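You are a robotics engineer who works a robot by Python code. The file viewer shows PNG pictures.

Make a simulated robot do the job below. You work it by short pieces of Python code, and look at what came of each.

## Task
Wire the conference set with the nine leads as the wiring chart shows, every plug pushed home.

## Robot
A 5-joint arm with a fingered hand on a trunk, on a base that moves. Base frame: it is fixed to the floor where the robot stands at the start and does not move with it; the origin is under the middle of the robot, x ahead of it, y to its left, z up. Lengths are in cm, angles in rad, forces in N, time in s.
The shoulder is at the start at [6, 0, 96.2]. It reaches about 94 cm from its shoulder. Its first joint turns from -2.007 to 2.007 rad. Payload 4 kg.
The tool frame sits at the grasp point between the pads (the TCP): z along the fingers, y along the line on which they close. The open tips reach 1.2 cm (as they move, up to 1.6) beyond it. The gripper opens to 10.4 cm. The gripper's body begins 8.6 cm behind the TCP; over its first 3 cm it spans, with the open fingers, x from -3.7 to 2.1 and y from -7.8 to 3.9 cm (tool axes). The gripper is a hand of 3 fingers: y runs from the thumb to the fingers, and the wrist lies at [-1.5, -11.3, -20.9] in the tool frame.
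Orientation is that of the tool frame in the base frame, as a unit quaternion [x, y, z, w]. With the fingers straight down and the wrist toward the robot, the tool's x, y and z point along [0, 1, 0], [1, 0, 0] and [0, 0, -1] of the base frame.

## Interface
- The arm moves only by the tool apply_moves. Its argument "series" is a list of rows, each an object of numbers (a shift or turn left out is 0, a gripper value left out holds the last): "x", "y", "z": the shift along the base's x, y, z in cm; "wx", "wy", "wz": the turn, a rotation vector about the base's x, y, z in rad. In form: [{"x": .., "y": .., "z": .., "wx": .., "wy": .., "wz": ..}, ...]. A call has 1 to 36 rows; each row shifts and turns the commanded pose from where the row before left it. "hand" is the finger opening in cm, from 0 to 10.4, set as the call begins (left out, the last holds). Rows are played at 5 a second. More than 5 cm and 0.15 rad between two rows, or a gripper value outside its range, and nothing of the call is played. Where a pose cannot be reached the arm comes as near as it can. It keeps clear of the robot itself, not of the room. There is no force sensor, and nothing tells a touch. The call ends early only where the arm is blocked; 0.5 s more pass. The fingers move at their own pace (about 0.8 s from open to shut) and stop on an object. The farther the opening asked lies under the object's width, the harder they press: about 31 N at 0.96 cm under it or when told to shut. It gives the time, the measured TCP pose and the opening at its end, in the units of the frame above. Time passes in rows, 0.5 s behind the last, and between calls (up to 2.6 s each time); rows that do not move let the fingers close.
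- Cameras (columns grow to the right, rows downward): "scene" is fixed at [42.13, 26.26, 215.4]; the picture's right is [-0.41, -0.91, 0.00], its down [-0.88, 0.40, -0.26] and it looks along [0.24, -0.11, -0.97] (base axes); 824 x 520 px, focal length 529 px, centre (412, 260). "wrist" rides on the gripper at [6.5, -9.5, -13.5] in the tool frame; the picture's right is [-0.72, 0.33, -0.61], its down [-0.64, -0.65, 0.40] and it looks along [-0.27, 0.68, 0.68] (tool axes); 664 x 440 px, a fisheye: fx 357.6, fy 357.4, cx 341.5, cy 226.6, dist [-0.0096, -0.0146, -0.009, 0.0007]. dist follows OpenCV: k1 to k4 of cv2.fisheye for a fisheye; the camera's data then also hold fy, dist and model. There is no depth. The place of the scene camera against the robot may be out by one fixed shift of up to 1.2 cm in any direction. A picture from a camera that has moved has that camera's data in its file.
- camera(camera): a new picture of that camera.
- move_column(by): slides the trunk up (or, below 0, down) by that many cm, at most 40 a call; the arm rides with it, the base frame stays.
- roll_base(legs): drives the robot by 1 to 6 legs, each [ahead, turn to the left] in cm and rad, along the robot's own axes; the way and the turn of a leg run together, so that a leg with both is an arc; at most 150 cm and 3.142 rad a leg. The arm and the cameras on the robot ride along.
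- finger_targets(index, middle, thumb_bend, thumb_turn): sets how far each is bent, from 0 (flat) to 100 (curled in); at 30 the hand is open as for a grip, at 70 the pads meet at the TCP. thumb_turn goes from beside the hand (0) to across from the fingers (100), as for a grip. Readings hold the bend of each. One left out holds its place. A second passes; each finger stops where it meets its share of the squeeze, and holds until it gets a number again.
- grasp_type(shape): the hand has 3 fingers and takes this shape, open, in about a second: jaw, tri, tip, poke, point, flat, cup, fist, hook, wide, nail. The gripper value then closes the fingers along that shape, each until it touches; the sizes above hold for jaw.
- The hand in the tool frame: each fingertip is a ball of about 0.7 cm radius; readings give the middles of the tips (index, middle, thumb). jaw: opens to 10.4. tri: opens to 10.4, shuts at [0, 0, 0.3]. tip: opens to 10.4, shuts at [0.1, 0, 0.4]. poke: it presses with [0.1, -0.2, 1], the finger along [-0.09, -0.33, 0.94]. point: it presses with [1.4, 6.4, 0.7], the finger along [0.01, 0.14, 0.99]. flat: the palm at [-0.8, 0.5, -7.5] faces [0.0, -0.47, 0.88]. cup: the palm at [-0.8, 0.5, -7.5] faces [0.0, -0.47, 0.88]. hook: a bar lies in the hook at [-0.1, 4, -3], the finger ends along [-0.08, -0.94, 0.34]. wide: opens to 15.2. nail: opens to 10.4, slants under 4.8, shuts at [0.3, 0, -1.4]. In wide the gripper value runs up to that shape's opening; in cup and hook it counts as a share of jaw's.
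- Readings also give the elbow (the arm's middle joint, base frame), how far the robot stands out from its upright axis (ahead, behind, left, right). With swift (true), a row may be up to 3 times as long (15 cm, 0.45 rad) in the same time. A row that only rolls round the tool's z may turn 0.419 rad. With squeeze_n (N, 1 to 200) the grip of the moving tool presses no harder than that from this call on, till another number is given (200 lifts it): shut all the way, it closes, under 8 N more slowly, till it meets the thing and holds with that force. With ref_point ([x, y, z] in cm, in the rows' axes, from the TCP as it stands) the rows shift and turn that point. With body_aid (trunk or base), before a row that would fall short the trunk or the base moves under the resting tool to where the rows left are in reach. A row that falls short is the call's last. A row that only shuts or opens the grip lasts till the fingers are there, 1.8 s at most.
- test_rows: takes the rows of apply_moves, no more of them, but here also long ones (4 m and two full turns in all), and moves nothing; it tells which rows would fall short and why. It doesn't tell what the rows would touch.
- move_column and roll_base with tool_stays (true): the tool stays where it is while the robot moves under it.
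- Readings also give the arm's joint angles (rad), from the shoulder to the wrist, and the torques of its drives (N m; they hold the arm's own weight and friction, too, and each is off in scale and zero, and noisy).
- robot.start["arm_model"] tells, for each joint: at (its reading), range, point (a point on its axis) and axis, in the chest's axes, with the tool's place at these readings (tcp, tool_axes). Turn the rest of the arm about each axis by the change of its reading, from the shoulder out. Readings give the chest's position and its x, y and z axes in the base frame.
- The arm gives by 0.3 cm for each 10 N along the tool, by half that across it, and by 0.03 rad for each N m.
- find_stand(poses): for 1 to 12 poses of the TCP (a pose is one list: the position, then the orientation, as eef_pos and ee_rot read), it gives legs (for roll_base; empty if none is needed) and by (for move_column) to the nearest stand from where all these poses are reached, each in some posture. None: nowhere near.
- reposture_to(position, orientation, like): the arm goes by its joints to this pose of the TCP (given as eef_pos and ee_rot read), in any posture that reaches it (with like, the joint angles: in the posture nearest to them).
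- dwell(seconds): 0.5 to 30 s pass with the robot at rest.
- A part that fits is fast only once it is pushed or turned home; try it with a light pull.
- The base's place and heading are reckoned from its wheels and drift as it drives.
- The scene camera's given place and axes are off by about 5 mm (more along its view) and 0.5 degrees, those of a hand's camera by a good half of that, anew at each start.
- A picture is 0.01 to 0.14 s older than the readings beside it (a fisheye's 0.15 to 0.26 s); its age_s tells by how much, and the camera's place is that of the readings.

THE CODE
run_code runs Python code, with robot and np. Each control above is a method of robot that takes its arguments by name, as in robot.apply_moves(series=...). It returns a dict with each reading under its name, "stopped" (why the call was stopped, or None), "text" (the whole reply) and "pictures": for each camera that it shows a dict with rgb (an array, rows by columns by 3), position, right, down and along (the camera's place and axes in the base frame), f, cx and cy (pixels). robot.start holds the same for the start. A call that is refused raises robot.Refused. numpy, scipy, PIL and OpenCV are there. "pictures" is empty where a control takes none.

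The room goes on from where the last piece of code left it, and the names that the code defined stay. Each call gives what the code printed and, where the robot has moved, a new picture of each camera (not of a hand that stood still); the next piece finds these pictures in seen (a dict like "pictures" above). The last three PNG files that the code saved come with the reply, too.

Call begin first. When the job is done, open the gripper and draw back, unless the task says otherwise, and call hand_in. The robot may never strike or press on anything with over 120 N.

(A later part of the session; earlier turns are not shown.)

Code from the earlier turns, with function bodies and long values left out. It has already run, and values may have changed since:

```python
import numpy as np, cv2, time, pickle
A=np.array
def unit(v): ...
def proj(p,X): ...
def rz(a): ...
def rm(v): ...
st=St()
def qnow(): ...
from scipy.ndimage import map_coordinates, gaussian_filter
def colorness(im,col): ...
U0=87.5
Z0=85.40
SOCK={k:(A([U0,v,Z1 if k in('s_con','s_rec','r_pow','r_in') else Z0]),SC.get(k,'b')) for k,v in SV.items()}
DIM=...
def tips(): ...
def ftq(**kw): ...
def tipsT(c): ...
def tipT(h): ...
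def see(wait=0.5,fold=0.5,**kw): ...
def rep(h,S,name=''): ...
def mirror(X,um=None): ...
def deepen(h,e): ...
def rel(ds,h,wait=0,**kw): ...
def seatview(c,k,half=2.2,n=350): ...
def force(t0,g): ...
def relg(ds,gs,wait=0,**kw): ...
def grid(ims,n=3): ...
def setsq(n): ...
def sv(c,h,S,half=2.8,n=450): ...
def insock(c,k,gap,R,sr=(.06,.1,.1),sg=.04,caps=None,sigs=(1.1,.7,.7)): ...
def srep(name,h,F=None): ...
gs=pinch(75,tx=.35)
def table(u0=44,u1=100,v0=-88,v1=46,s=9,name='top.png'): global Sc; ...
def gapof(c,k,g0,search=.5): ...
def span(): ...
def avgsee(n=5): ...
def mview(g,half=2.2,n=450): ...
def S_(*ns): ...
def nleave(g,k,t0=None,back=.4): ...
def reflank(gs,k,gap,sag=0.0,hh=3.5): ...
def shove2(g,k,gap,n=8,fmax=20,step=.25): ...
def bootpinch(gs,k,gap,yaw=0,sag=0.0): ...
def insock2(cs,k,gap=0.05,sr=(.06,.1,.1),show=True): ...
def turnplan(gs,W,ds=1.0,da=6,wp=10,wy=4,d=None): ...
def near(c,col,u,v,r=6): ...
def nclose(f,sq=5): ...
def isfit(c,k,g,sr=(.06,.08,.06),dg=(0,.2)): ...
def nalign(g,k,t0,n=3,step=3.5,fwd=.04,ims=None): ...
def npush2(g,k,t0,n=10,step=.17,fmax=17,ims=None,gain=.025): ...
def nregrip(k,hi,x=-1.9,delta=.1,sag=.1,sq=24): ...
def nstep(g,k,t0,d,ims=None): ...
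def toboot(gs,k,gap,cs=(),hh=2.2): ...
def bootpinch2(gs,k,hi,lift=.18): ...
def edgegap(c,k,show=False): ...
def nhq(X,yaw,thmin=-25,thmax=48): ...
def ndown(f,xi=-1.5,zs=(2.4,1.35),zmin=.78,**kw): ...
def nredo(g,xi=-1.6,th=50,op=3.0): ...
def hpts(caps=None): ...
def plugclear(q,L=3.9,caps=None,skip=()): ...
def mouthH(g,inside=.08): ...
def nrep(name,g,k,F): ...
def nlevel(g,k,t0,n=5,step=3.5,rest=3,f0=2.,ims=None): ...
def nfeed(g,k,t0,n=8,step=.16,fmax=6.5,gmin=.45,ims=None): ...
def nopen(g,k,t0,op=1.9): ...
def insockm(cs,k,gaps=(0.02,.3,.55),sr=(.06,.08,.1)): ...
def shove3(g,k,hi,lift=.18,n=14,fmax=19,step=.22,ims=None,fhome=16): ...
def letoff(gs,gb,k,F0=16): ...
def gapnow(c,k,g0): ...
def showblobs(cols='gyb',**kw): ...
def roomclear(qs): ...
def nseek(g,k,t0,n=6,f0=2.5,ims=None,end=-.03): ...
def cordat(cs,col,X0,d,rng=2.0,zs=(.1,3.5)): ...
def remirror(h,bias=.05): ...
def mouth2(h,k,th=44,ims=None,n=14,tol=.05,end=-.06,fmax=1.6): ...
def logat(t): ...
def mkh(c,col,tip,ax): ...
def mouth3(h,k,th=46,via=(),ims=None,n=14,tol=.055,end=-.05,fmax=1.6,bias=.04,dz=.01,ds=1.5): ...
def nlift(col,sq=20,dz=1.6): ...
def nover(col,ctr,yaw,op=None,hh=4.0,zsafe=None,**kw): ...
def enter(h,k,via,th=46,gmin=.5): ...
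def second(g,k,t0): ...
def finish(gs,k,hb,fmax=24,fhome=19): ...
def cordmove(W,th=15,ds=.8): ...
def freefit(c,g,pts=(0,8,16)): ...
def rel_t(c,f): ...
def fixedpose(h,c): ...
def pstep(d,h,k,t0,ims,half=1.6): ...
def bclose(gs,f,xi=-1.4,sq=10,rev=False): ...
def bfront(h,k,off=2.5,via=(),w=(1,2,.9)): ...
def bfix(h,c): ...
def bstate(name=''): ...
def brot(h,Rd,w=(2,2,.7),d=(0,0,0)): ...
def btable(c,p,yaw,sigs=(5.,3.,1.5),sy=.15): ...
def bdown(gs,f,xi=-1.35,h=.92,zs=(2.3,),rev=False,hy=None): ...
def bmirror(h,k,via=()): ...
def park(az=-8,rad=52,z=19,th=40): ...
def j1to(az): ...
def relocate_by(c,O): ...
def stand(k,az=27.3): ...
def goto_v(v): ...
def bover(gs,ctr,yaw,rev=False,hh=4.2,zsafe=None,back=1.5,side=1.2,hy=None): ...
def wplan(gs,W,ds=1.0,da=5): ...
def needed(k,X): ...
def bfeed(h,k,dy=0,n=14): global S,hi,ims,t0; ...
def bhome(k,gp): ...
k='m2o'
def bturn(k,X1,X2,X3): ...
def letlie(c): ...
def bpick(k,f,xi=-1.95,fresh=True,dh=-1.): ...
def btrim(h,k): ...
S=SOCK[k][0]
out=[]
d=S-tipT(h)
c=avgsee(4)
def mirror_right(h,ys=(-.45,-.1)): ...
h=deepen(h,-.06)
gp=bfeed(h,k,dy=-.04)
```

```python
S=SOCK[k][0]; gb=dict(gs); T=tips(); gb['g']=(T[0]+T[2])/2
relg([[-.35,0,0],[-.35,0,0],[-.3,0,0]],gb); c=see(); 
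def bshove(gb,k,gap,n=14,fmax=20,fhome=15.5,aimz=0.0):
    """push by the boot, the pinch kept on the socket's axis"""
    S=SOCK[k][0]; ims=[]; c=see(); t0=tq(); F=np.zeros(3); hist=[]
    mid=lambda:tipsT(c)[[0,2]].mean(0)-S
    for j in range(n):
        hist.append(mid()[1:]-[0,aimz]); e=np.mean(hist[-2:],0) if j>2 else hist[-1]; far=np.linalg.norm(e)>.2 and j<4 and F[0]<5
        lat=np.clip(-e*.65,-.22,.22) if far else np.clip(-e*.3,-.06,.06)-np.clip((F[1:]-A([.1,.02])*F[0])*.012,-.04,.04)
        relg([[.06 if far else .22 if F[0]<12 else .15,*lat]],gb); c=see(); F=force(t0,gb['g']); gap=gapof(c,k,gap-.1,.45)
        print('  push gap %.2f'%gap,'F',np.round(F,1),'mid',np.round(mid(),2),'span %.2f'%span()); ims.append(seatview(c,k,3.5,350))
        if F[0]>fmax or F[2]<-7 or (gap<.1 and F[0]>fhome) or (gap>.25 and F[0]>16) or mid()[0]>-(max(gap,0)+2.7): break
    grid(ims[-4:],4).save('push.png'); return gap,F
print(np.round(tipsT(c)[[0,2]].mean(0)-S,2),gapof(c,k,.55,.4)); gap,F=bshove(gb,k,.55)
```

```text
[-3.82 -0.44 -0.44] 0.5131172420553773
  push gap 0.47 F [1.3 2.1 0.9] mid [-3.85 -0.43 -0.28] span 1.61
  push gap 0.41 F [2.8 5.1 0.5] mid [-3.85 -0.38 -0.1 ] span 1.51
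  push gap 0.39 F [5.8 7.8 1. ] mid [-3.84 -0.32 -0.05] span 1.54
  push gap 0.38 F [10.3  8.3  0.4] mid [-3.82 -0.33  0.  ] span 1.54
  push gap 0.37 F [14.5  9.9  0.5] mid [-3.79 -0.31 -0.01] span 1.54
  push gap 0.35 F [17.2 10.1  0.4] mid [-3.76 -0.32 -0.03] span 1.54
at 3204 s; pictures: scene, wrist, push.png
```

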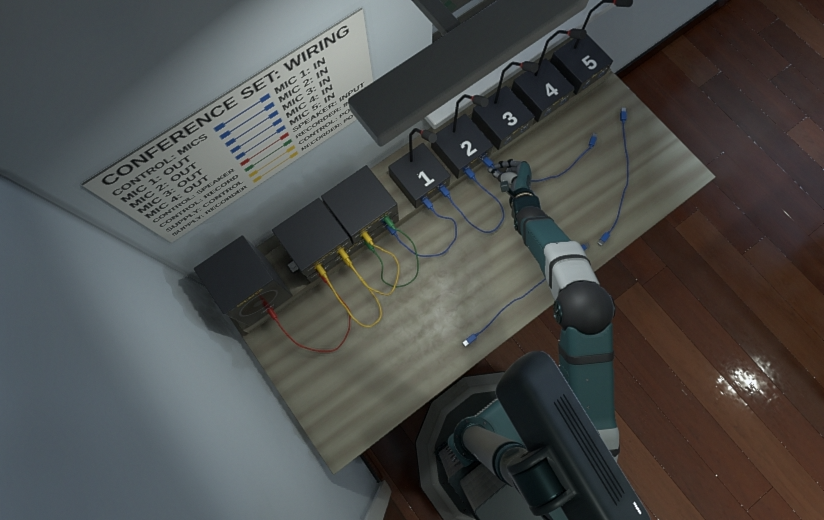

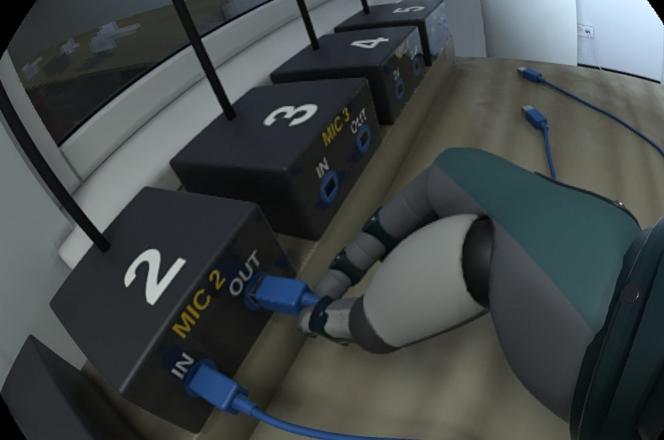

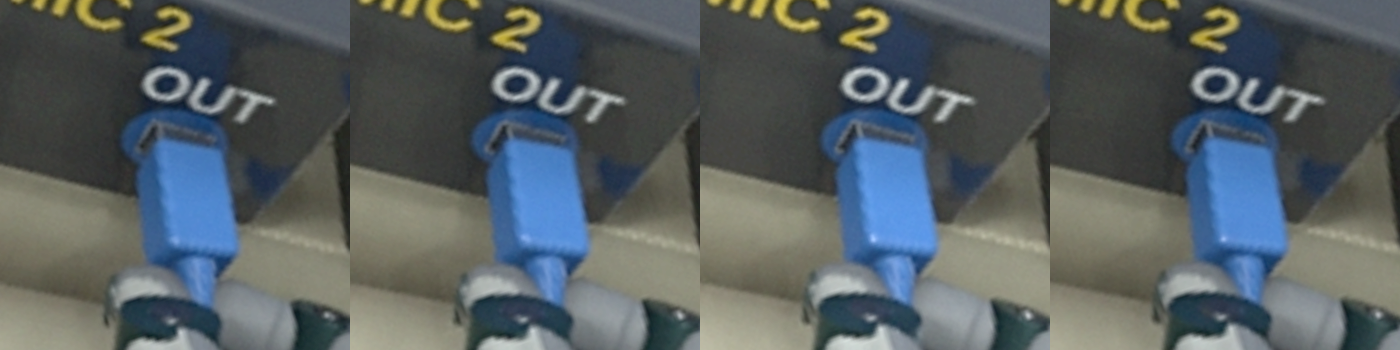

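```python
names=[n for n in globals() if callable(globals()[n]) and not n.startswith('_')]
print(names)
try:
    S_('force','tq','rel','relg','shift','flank','shove','leave','verify')
except Exception as e: print('err',e)
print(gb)
```

```text
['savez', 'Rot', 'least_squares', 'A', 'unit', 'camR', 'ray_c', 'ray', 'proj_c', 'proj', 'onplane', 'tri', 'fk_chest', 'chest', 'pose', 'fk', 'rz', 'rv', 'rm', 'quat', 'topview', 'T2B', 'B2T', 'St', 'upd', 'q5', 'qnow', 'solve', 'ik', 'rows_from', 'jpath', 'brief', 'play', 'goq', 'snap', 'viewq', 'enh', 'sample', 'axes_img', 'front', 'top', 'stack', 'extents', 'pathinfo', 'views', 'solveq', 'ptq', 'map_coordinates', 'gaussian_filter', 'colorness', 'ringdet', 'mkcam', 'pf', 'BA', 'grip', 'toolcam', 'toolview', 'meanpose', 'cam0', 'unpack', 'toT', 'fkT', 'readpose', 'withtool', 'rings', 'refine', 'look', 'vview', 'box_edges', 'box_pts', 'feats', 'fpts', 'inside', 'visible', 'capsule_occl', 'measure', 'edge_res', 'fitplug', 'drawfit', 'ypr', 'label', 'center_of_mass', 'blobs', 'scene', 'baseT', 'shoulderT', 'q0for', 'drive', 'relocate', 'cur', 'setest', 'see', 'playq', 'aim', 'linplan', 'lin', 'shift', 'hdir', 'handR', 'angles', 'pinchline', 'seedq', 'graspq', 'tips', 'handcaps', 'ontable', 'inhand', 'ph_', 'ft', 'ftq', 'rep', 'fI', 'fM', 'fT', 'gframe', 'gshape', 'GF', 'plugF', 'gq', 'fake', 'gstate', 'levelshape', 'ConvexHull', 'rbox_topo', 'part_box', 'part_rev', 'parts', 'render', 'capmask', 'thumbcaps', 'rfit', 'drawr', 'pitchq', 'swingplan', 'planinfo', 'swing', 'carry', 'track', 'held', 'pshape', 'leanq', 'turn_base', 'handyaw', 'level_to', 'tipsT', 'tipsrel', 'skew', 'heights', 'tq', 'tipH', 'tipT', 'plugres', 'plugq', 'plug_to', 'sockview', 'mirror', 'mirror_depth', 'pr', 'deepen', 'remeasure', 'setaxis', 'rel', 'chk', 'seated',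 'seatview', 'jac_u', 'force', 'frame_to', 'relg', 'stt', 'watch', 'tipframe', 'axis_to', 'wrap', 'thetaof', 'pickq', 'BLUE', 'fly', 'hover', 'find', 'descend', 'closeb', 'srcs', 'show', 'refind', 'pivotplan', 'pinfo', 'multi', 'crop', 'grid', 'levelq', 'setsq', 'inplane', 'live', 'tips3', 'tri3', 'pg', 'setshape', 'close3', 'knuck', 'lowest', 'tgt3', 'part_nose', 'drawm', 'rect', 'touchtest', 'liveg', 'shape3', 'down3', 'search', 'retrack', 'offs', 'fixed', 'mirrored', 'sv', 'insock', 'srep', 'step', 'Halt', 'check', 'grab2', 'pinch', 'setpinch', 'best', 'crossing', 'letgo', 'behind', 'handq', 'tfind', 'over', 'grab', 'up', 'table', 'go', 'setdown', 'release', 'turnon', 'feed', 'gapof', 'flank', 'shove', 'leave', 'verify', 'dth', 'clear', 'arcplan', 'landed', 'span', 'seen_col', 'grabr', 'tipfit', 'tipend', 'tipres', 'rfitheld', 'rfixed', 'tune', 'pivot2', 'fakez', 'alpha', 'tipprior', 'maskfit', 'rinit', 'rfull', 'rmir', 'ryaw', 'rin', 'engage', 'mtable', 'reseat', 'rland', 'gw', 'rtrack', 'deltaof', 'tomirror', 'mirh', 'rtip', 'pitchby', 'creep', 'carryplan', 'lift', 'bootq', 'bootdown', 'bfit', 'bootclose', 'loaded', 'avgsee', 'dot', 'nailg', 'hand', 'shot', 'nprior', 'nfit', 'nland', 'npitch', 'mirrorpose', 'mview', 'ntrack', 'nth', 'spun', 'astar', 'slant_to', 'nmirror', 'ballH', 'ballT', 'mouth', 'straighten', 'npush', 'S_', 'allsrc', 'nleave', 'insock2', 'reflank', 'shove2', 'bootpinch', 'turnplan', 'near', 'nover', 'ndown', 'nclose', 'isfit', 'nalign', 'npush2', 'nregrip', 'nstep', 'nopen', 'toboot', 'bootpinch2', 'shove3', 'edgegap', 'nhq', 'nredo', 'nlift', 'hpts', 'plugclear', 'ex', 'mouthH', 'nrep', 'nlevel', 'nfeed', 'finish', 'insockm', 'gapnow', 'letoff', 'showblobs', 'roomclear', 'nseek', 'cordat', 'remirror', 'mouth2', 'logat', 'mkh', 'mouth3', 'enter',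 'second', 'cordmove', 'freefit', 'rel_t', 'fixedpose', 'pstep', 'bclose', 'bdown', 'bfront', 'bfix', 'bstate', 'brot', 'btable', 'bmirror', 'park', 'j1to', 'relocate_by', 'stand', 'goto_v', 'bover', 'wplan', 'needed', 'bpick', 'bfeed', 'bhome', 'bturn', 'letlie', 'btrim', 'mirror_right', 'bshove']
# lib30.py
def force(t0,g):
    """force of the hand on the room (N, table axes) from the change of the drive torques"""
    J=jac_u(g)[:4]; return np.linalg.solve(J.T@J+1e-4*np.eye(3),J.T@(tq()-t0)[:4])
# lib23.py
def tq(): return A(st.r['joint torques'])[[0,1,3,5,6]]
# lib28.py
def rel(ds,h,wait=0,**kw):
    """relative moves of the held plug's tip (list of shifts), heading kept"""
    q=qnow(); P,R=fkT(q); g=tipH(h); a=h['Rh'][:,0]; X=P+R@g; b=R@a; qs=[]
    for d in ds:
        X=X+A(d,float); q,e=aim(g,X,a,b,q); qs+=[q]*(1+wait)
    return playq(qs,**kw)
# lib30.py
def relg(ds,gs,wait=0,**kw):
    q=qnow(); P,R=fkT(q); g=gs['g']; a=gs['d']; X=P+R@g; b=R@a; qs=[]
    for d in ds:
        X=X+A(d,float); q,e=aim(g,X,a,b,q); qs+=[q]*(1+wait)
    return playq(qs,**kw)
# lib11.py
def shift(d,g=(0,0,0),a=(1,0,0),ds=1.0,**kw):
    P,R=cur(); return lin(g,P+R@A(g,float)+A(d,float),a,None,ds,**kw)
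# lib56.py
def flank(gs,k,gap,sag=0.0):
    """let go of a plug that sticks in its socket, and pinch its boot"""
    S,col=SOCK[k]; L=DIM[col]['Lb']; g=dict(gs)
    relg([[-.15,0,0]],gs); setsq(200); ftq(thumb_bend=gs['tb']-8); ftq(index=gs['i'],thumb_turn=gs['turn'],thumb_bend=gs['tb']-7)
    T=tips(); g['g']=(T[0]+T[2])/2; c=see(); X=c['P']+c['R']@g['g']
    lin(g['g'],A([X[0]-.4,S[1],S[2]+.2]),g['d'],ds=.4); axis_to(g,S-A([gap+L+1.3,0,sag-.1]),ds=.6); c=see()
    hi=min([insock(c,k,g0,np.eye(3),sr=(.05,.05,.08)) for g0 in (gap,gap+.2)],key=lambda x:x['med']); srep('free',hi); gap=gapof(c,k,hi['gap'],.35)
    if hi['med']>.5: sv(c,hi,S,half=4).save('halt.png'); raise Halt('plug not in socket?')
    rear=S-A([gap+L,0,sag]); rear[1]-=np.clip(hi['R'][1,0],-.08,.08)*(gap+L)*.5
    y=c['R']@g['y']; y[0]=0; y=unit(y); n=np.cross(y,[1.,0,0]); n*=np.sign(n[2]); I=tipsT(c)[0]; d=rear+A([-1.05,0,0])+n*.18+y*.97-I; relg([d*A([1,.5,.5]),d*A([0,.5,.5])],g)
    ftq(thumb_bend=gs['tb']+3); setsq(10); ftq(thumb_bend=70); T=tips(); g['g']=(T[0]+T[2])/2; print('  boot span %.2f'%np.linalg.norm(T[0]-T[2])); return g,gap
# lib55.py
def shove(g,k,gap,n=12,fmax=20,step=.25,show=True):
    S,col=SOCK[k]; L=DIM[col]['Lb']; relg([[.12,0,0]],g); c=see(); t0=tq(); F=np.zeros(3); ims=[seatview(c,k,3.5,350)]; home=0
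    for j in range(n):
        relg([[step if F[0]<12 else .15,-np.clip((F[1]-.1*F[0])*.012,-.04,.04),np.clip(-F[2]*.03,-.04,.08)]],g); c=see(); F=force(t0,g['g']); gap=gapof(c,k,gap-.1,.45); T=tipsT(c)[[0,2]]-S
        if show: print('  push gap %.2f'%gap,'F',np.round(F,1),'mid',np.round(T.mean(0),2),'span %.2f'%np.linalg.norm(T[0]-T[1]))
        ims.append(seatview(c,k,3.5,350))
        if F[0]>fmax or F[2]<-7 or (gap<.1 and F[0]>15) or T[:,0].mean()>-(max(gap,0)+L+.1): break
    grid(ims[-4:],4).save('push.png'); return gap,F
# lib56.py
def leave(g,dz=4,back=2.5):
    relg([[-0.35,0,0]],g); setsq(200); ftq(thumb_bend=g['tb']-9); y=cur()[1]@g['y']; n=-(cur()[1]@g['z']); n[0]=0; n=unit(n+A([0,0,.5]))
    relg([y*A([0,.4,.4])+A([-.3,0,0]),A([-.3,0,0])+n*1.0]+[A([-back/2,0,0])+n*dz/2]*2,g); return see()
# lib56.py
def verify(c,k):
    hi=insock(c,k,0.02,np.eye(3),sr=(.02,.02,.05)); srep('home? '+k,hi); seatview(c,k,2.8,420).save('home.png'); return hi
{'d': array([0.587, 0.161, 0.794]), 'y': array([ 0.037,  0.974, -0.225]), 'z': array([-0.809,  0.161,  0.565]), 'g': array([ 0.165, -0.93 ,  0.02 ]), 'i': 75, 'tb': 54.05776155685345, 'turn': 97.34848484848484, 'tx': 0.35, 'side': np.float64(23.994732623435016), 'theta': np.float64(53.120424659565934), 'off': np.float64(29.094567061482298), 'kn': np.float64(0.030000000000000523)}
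at 3204 s; pictures: none, as the robot has not moved
```

```python
import inspect,dis
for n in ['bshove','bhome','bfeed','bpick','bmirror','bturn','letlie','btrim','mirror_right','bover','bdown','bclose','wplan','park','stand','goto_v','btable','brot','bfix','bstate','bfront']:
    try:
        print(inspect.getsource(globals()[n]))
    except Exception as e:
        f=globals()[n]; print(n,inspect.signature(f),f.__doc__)
c=see(); seatview(c,'m2o',4,700).save('a.png')
from PIL import Image
print(type(c),c.keys())
```

```text
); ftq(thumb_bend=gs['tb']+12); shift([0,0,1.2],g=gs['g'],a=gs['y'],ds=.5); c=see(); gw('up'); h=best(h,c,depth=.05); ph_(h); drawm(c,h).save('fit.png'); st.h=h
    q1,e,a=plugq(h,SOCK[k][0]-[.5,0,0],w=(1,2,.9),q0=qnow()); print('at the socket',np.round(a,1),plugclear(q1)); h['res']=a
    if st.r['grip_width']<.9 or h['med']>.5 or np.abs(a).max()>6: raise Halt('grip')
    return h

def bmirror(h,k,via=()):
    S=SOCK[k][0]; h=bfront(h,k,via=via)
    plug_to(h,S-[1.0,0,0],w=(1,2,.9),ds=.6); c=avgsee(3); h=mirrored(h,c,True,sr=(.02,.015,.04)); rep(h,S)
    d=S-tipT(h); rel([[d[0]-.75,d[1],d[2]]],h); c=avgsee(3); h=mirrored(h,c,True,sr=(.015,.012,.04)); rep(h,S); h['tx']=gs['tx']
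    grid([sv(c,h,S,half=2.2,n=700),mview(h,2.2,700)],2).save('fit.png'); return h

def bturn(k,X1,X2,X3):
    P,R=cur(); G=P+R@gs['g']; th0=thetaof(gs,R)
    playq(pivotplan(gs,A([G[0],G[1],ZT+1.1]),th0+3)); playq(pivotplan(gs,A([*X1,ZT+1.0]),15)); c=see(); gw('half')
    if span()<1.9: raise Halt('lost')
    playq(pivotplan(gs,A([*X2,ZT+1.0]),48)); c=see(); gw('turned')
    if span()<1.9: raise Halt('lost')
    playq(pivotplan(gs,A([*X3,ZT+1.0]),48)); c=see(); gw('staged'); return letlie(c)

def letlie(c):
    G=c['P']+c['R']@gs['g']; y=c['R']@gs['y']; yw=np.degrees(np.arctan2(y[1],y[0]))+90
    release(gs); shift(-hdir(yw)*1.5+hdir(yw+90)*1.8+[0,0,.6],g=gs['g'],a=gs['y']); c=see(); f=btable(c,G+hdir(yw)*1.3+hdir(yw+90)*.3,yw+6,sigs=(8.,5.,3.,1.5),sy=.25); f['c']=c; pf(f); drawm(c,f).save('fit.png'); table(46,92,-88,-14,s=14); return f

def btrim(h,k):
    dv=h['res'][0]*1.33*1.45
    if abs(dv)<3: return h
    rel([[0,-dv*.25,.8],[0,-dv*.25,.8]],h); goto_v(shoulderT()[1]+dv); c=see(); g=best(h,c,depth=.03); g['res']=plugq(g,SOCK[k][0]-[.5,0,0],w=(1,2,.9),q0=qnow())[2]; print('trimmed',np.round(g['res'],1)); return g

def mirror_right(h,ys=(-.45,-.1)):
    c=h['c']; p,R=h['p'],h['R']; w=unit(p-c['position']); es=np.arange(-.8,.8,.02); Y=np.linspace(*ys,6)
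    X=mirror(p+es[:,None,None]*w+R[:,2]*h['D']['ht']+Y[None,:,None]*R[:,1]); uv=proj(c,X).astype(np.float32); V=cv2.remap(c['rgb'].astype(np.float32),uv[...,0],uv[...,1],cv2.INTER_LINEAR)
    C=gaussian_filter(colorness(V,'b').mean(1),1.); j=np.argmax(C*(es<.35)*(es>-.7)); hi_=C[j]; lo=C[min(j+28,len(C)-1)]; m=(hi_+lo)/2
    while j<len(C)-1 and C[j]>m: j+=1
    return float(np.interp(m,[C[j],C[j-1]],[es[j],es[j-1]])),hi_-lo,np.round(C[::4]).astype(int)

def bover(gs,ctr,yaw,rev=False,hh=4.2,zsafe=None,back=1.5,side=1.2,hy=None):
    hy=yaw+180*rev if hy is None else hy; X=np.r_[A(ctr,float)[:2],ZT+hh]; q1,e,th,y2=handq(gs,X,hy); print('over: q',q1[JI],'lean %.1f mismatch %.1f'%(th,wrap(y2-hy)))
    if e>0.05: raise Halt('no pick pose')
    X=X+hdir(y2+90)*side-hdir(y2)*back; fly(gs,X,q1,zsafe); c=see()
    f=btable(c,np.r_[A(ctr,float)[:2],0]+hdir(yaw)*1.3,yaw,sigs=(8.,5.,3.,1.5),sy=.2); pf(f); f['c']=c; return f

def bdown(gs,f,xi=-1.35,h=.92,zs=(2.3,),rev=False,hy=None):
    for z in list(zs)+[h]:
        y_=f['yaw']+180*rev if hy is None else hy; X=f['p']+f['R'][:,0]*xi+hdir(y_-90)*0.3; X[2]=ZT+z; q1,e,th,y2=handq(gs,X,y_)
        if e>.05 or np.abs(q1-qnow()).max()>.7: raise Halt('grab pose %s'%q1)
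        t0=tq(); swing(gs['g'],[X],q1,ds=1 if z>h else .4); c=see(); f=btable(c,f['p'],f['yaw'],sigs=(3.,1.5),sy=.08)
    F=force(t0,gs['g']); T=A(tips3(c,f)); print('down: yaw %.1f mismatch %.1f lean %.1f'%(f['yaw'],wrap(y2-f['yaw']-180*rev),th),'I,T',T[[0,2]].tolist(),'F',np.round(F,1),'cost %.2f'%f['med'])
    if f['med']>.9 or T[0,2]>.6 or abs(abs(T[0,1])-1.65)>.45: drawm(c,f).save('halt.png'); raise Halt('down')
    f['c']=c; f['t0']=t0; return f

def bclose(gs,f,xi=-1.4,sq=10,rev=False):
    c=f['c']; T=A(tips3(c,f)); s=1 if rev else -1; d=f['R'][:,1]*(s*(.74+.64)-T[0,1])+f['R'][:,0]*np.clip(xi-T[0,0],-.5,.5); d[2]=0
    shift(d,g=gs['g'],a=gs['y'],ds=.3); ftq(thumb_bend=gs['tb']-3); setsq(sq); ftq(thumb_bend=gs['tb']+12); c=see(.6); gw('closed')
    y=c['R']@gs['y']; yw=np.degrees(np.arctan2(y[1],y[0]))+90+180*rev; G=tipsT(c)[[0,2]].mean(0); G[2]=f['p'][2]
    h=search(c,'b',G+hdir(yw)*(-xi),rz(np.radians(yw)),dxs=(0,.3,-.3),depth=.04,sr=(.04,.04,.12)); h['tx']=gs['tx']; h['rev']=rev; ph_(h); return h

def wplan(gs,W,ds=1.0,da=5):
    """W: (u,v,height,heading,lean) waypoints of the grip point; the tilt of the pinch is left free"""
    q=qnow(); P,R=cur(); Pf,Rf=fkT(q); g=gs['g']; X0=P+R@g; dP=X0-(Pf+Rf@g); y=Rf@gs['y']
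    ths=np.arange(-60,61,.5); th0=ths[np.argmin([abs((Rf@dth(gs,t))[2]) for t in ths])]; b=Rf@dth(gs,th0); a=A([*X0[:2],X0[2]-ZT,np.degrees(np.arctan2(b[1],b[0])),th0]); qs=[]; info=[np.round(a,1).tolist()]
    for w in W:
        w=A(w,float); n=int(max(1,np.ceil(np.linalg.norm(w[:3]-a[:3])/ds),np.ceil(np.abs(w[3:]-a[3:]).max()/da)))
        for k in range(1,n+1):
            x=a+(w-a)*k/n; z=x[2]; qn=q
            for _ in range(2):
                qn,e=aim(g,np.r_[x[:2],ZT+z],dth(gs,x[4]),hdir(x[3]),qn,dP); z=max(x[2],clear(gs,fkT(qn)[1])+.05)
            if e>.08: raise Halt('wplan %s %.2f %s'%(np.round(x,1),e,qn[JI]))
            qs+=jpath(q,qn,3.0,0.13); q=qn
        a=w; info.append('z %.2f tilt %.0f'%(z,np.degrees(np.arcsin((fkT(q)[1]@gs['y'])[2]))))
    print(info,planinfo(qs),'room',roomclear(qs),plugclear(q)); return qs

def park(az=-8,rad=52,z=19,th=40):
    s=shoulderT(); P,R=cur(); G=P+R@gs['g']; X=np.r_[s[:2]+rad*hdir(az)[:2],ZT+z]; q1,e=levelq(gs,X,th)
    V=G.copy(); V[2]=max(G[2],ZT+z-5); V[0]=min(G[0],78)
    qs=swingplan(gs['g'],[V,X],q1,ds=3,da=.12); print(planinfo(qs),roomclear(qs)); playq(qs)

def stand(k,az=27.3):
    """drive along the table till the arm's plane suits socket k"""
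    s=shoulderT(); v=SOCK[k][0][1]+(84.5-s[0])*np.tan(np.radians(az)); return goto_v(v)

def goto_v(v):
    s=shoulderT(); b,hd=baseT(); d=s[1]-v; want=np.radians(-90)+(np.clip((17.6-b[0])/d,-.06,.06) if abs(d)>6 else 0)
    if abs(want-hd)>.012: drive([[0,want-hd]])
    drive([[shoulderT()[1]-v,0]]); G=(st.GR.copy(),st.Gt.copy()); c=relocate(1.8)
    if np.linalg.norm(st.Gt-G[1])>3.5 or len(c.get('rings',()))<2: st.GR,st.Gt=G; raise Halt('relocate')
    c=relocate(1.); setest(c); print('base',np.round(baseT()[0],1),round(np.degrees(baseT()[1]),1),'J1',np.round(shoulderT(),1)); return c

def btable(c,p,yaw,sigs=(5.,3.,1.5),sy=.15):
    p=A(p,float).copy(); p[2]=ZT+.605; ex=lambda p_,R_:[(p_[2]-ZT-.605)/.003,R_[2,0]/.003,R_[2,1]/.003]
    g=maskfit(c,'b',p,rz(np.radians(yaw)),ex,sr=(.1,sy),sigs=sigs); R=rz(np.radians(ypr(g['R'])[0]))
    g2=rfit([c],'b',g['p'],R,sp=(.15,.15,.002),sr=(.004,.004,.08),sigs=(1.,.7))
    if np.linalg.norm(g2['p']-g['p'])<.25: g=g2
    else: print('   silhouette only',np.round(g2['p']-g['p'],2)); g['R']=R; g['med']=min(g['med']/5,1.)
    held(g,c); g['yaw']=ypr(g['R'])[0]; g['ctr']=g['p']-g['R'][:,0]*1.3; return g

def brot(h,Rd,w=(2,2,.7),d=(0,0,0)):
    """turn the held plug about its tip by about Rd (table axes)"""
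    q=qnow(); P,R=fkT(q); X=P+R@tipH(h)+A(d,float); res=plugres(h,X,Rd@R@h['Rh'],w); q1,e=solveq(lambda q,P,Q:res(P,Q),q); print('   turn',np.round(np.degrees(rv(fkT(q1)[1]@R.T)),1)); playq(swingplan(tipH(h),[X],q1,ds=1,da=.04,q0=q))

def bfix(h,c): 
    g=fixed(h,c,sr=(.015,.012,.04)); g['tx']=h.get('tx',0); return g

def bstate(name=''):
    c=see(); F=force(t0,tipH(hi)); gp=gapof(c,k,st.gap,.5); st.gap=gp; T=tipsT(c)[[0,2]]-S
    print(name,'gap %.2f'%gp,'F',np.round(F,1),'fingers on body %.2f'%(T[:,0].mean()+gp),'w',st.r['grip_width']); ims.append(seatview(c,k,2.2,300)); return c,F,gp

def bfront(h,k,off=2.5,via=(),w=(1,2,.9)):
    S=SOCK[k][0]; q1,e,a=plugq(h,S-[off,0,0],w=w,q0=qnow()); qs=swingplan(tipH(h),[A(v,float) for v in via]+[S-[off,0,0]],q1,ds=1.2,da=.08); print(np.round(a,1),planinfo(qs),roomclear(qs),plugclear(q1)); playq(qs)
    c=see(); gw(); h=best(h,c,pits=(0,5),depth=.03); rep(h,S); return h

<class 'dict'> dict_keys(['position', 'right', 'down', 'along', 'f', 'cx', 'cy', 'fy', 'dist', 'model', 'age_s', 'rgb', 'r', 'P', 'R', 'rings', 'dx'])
at 3205 s; pictures: scene, wrist, a.png
```

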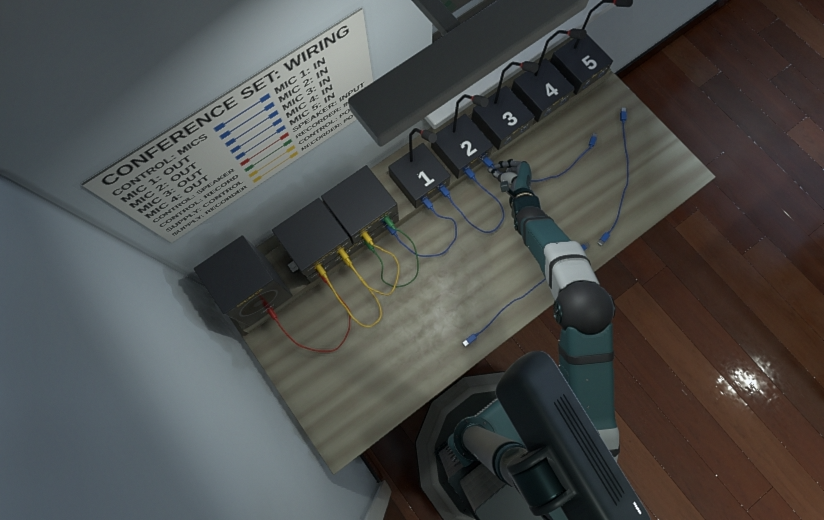

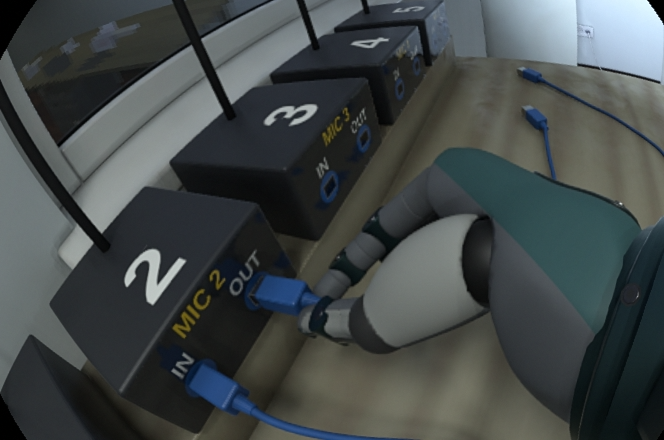

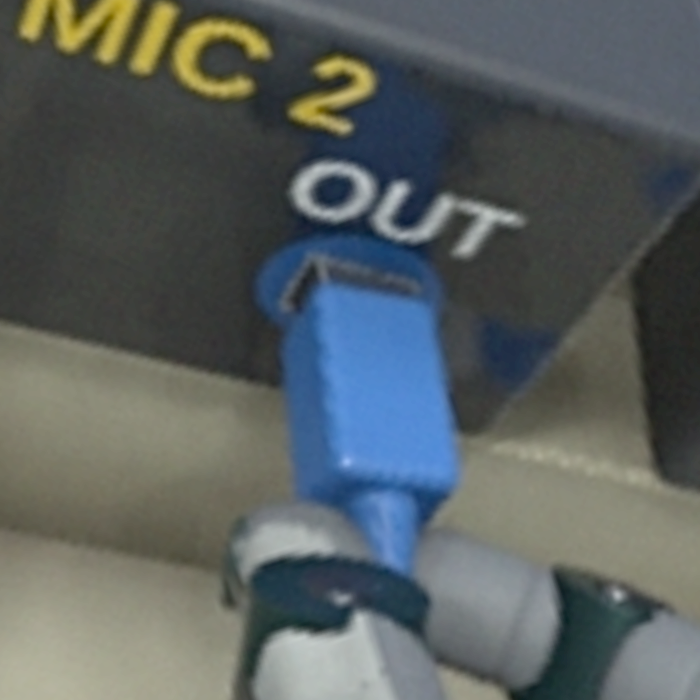

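```python
k='m2o'; S=SOCK[k][0]
tA=tq()
for d in ([-.3,-.1,0],[-.3,-.1,0],[-.3,-.1,0],[-.2,-.1,0]):
    relg([d],gb); c=see(); F=force(tA,gb['g']); T=tipsT(c)[[0,2]]-S
    print('dF',np.round(F,1),'mid',np.round(T.mean(0),2),'gap %.2f'%gapof(c,k,.4,.4),np.round(T,2).tolist())
seatview(c,'m2o',4,700).save('a.png')
```

```text
dF [-3.4 -2.8  0.3] mid [-3.77 -0.31  0.  ] gap 0.34 [[-3.75, -1.06, 0.18], [-3.79, 0.43, -0.18]]
dF [-12.7  -6.5  -0.3] mid [-3.81 -0.34 -0.01] gap 0.35 [[-3.78, -1.09, 0.18], [-3.83, 0.4, -0.2]]
dF [-20.1 -10.4   1.1] mid [-3.87 -0.32 -0.17] gap 0.34 [[-3.88, -1.05, 0.01], [-3.85, 0.42, -0.35]]
dF [-24.1 -11.5   2.2] mid [-3.93 -0.36 -0.1 ] gap 0.33 [[-4.0, -1.1, -0.04], [-3.85, 0.38, -0.16]]
at 3209 s; pictures: scene, wrist, a.png
```

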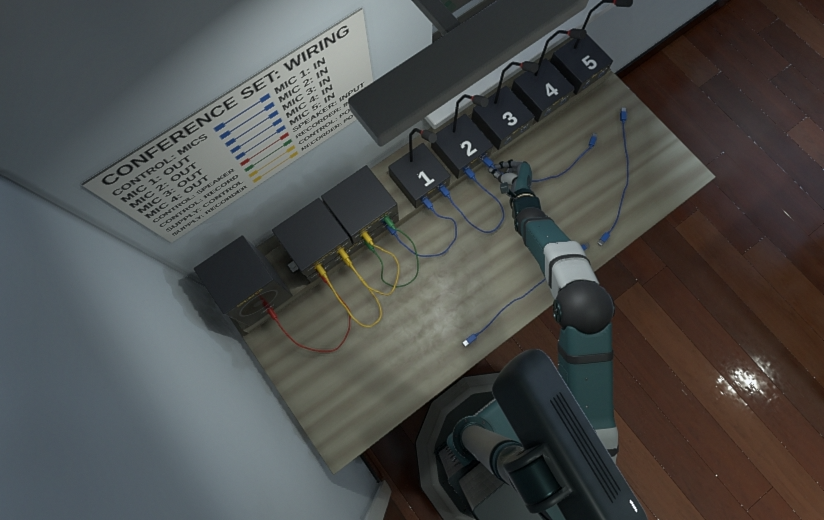

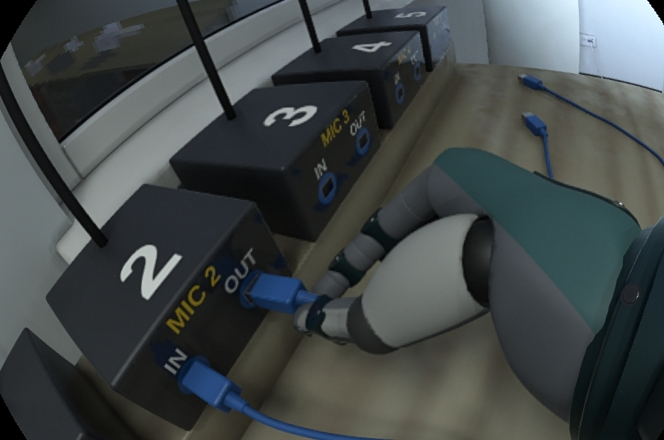

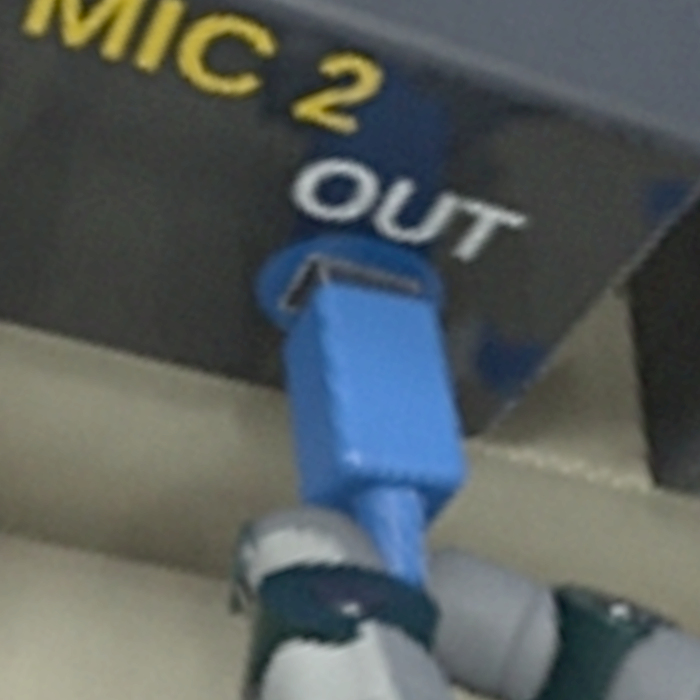

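```python
c=see(); print(np.round(tipsT(c),2)); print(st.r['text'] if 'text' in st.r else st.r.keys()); print(plugclear(qnow()), roomclear([qnow()]))
S_('plugclear','roomclear','hpts')
hi2=min([insock(c,k,g0,np.eye(3),sr=(.05,.05,.08)) for g0 in (.3,.5)],key=lambda x:x['med']); srep('now',hi2)
grid([sv(c,hi2,S,half=3,n=700),seatview(c,'m2i',3,700)],2).save('a.png')
```

```text
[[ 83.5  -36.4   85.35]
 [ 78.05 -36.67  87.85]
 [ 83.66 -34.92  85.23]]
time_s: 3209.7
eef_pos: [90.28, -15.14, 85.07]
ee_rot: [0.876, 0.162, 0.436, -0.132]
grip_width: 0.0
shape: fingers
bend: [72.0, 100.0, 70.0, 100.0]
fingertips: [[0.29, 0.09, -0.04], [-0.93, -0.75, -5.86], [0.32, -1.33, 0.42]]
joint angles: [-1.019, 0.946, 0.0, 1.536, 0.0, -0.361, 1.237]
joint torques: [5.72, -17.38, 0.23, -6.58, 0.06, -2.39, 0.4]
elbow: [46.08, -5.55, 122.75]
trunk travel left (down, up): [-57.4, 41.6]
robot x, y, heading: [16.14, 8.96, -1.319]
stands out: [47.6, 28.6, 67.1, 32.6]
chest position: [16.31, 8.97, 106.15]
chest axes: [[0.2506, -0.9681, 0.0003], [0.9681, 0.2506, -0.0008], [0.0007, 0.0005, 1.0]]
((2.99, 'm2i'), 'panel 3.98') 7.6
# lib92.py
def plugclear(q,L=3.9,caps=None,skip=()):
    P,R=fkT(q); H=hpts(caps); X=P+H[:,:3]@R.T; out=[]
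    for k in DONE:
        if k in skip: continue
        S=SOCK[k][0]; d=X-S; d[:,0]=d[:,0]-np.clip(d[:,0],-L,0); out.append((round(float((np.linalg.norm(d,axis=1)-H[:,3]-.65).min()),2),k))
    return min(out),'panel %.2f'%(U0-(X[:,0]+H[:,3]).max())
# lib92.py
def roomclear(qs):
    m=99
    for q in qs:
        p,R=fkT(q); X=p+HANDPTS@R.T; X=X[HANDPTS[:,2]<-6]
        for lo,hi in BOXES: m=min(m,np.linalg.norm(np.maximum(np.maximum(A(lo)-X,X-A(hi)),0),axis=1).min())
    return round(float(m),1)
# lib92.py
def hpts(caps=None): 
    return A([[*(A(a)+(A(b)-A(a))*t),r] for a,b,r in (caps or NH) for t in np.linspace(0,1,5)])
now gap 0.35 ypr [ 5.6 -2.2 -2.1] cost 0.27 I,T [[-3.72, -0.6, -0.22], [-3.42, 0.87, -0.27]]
at 3210 s; pictures: scene, wrist, a.png
```

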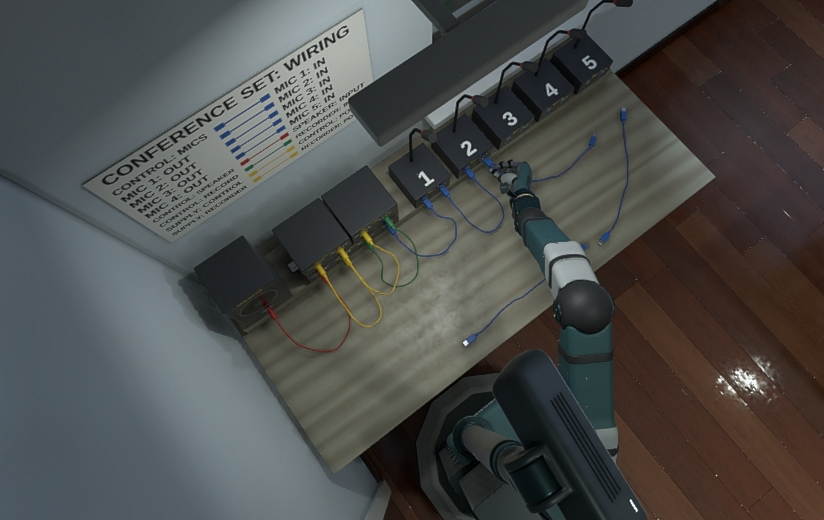

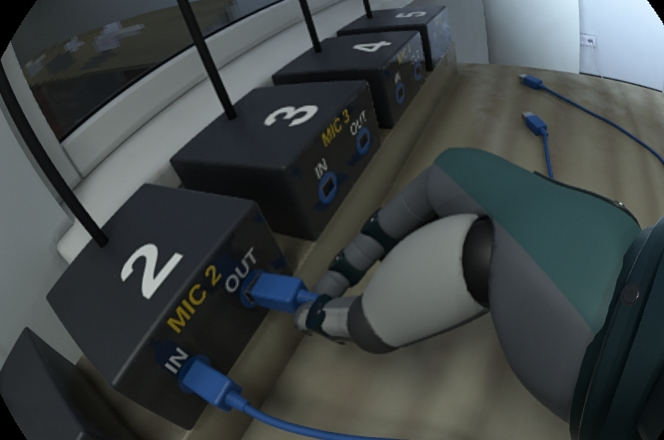

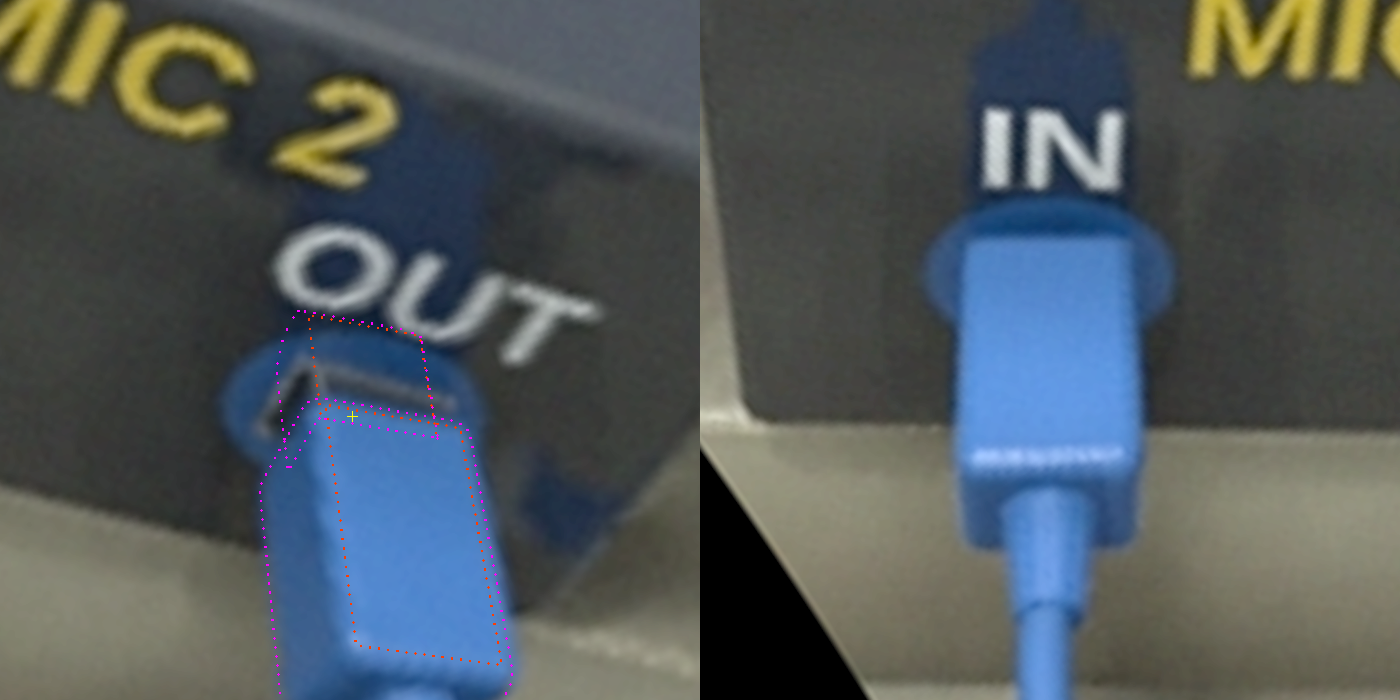

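```python
tB=tq(); setsq(200); ftq(thumb_bend=gb['tb']-8); c=see(); print('dF',np.round(force(tB,gb['g']),1),np.round(tipsT(c)[[0,2]]-S,2).tolist())
relg([[-.3,-.35,0]],gb); c=avgsee(3); print('dF',np.round(force(tB,gb['g']),1),'total',np.round(force(tA,gb['g']),1),np.round(tipsT(c)[[0,2]]-S,2).tolist())
hi2=min([insock(c,k,g0,np.eye(3),sr=(.05,.05,.08)) for g0 in (.3,.5)],key=lambda x:x['med']); srep('now',hi2)
grid([sv(c,hi2,S,half=3,n=700),seatview(c,'m2o',4,700)],2).save('a.png'); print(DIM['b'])
S_('insock','gapof','seated')
```

```text
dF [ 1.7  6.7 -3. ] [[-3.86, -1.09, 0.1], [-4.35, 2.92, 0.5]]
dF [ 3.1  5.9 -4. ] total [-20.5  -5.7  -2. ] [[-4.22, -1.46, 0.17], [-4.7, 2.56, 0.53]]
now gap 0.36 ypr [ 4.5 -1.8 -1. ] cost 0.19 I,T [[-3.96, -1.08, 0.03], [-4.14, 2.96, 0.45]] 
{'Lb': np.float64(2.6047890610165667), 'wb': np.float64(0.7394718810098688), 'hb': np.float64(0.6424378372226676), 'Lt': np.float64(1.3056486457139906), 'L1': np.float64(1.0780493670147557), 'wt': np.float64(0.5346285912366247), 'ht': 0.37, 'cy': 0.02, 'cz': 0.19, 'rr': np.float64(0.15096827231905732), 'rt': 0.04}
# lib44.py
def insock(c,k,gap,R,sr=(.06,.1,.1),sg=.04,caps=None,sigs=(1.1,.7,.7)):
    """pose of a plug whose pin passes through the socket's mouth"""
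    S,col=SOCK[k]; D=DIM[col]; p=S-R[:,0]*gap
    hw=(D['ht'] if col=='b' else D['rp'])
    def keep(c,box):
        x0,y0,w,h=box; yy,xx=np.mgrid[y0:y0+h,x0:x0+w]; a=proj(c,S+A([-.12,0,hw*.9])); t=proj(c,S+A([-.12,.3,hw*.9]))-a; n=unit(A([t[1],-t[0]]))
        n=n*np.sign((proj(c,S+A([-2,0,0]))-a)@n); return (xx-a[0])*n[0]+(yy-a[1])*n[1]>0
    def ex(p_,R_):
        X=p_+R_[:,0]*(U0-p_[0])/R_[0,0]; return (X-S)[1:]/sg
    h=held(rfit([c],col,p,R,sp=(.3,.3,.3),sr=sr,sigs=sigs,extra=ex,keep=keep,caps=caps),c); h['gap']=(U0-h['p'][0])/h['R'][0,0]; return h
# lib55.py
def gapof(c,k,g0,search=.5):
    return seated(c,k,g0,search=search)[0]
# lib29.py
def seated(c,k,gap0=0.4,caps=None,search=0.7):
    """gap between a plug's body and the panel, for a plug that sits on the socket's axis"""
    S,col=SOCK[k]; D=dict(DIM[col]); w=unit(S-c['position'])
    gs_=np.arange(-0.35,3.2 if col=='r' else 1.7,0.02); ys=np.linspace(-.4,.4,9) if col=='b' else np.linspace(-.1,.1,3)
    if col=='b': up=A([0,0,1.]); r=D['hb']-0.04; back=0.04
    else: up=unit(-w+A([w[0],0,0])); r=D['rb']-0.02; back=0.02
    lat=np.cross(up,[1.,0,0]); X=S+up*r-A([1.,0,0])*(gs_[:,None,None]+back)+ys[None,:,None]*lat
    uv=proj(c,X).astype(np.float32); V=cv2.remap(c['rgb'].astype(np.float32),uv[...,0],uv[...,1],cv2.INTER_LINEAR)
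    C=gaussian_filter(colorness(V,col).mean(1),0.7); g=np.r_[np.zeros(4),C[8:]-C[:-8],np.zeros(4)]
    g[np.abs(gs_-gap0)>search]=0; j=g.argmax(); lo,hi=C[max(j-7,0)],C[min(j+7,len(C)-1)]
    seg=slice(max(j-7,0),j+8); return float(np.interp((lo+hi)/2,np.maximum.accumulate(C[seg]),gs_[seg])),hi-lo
at 3213 s; pictures: scene, wrist, a.png
```

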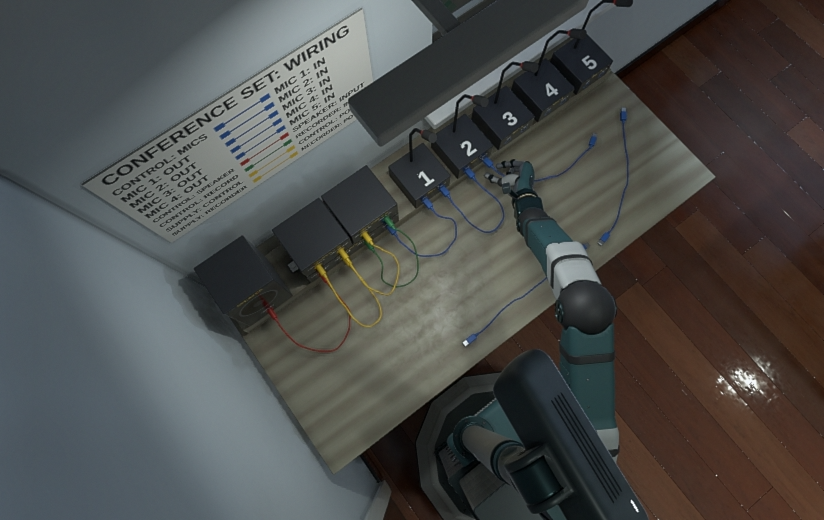

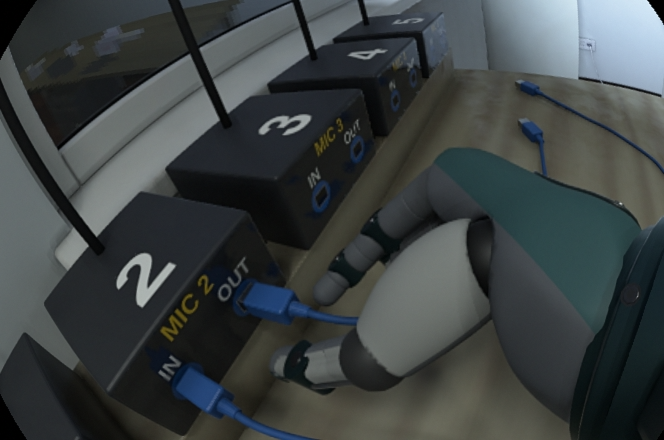

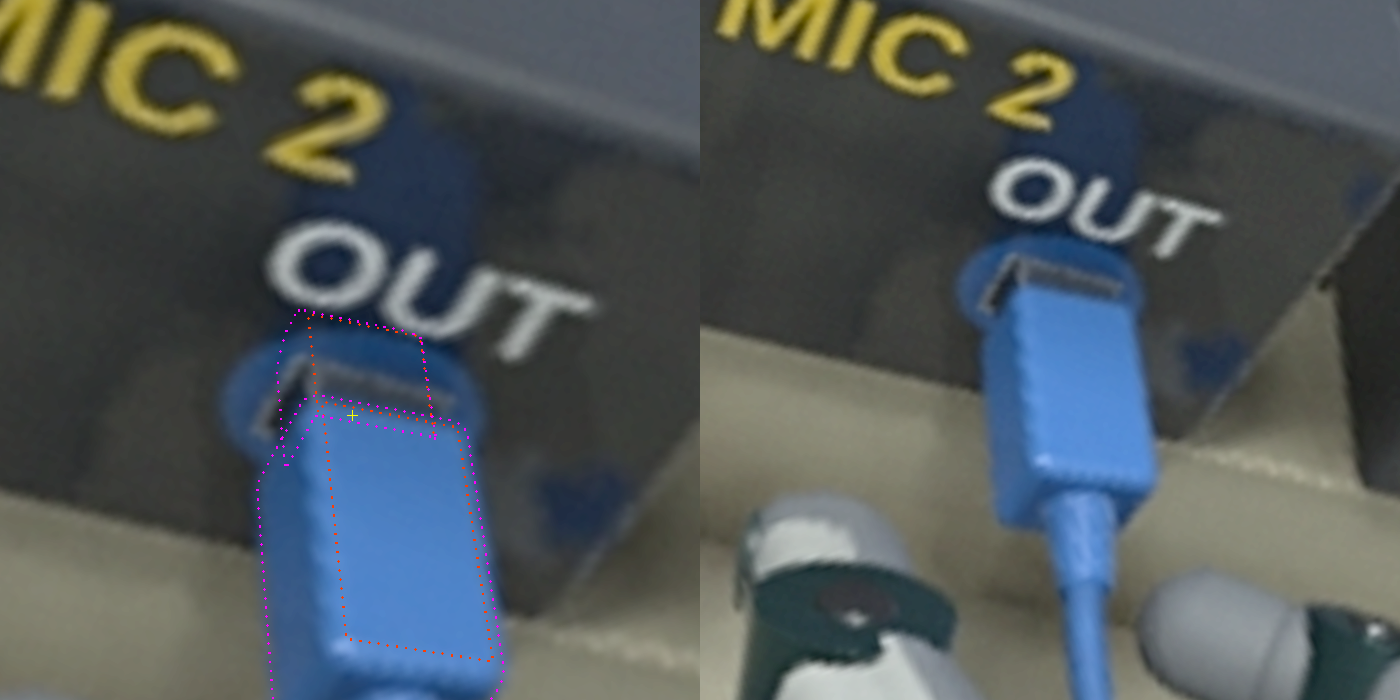

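```python
for kk,g0 in (('m2i',.02),('m2o',.35)):
    for R0 in (np.eye(3),rz(.08),rz(-.05)):
        x=insock(c,kk,g0,R0,sr=(.08,.08,.15)); srep(kk,x); print('   p-S',np.round(x['p']-SOCK[kk][0],2))
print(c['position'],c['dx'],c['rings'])
S_('see','srep')
top_=None
def planeview(c,z,u0,u1,v0,v1,s=60):
    us=np.arange(u1,u0,-1/s); vs=np.arange(v1,v0,-1/s); X=np.stack(np.broadcast_arrays(us[:,None],vs[None,:],z),-1); uv=proj(c,X).astype(np.float32)
    return Image.fromarray(cv2.remap(c['rgb'],uv[...,0],uv[...,1],cv2.INTER_CUBIC))
from PIL import ImageDraw
im=planeview(c,Z0+.64,81,89,-39,-27,s=90); d=ImageDraw.Draw(im)
for kk in ('m2i','m2o'):
    for e in (-.6,.6):
        x=(-27-SOCK[kk][0][1]-e)*90; d.line([x,0,x,720],fill='red')
d.line([0,(89-U0)*90,1080,(89-U0)*90],fill='red'); im.save('a.png')
```

```text
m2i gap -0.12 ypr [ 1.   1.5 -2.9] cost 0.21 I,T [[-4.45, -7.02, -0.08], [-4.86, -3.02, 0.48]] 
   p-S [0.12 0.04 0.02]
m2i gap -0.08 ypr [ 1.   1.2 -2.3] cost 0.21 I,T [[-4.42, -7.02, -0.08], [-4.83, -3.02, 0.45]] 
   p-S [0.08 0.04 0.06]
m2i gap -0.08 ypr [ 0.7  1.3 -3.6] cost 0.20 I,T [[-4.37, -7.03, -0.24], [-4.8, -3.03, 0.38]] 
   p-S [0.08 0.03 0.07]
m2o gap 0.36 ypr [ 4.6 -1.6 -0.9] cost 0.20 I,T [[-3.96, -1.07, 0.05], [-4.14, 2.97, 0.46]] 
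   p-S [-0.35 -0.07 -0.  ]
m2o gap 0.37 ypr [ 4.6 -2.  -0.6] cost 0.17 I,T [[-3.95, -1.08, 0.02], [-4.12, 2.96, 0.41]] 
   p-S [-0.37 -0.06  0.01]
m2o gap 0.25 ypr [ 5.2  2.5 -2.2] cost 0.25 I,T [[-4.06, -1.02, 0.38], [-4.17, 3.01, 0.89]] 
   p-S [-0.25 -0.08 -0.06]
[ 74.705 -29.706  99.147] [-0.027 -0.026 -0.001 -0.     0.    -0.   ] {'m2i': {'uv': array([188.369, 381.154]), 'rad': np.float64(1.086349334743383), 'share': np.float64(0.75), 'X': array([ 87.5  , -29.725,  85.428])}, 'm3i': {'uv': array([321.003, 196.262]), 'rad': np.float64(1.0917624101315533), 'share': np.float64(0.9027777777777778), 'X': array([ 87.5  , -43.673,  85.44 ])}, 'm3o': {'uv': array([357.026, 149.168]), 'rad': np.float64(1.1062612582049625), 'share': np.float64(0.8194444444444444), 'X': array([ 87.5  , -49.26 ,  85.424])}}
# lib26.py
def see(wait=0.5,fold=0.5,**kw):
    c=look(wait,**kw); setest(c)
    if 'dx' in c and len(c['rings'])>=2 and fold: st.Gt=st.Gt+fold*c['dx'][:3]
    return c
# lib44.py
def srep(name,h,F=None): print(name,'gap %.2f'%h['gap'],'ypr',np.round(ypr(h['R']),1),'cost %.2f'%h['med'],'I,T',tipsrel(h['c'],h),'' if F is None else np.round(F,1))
at 3213 s; pictures: a.png
```

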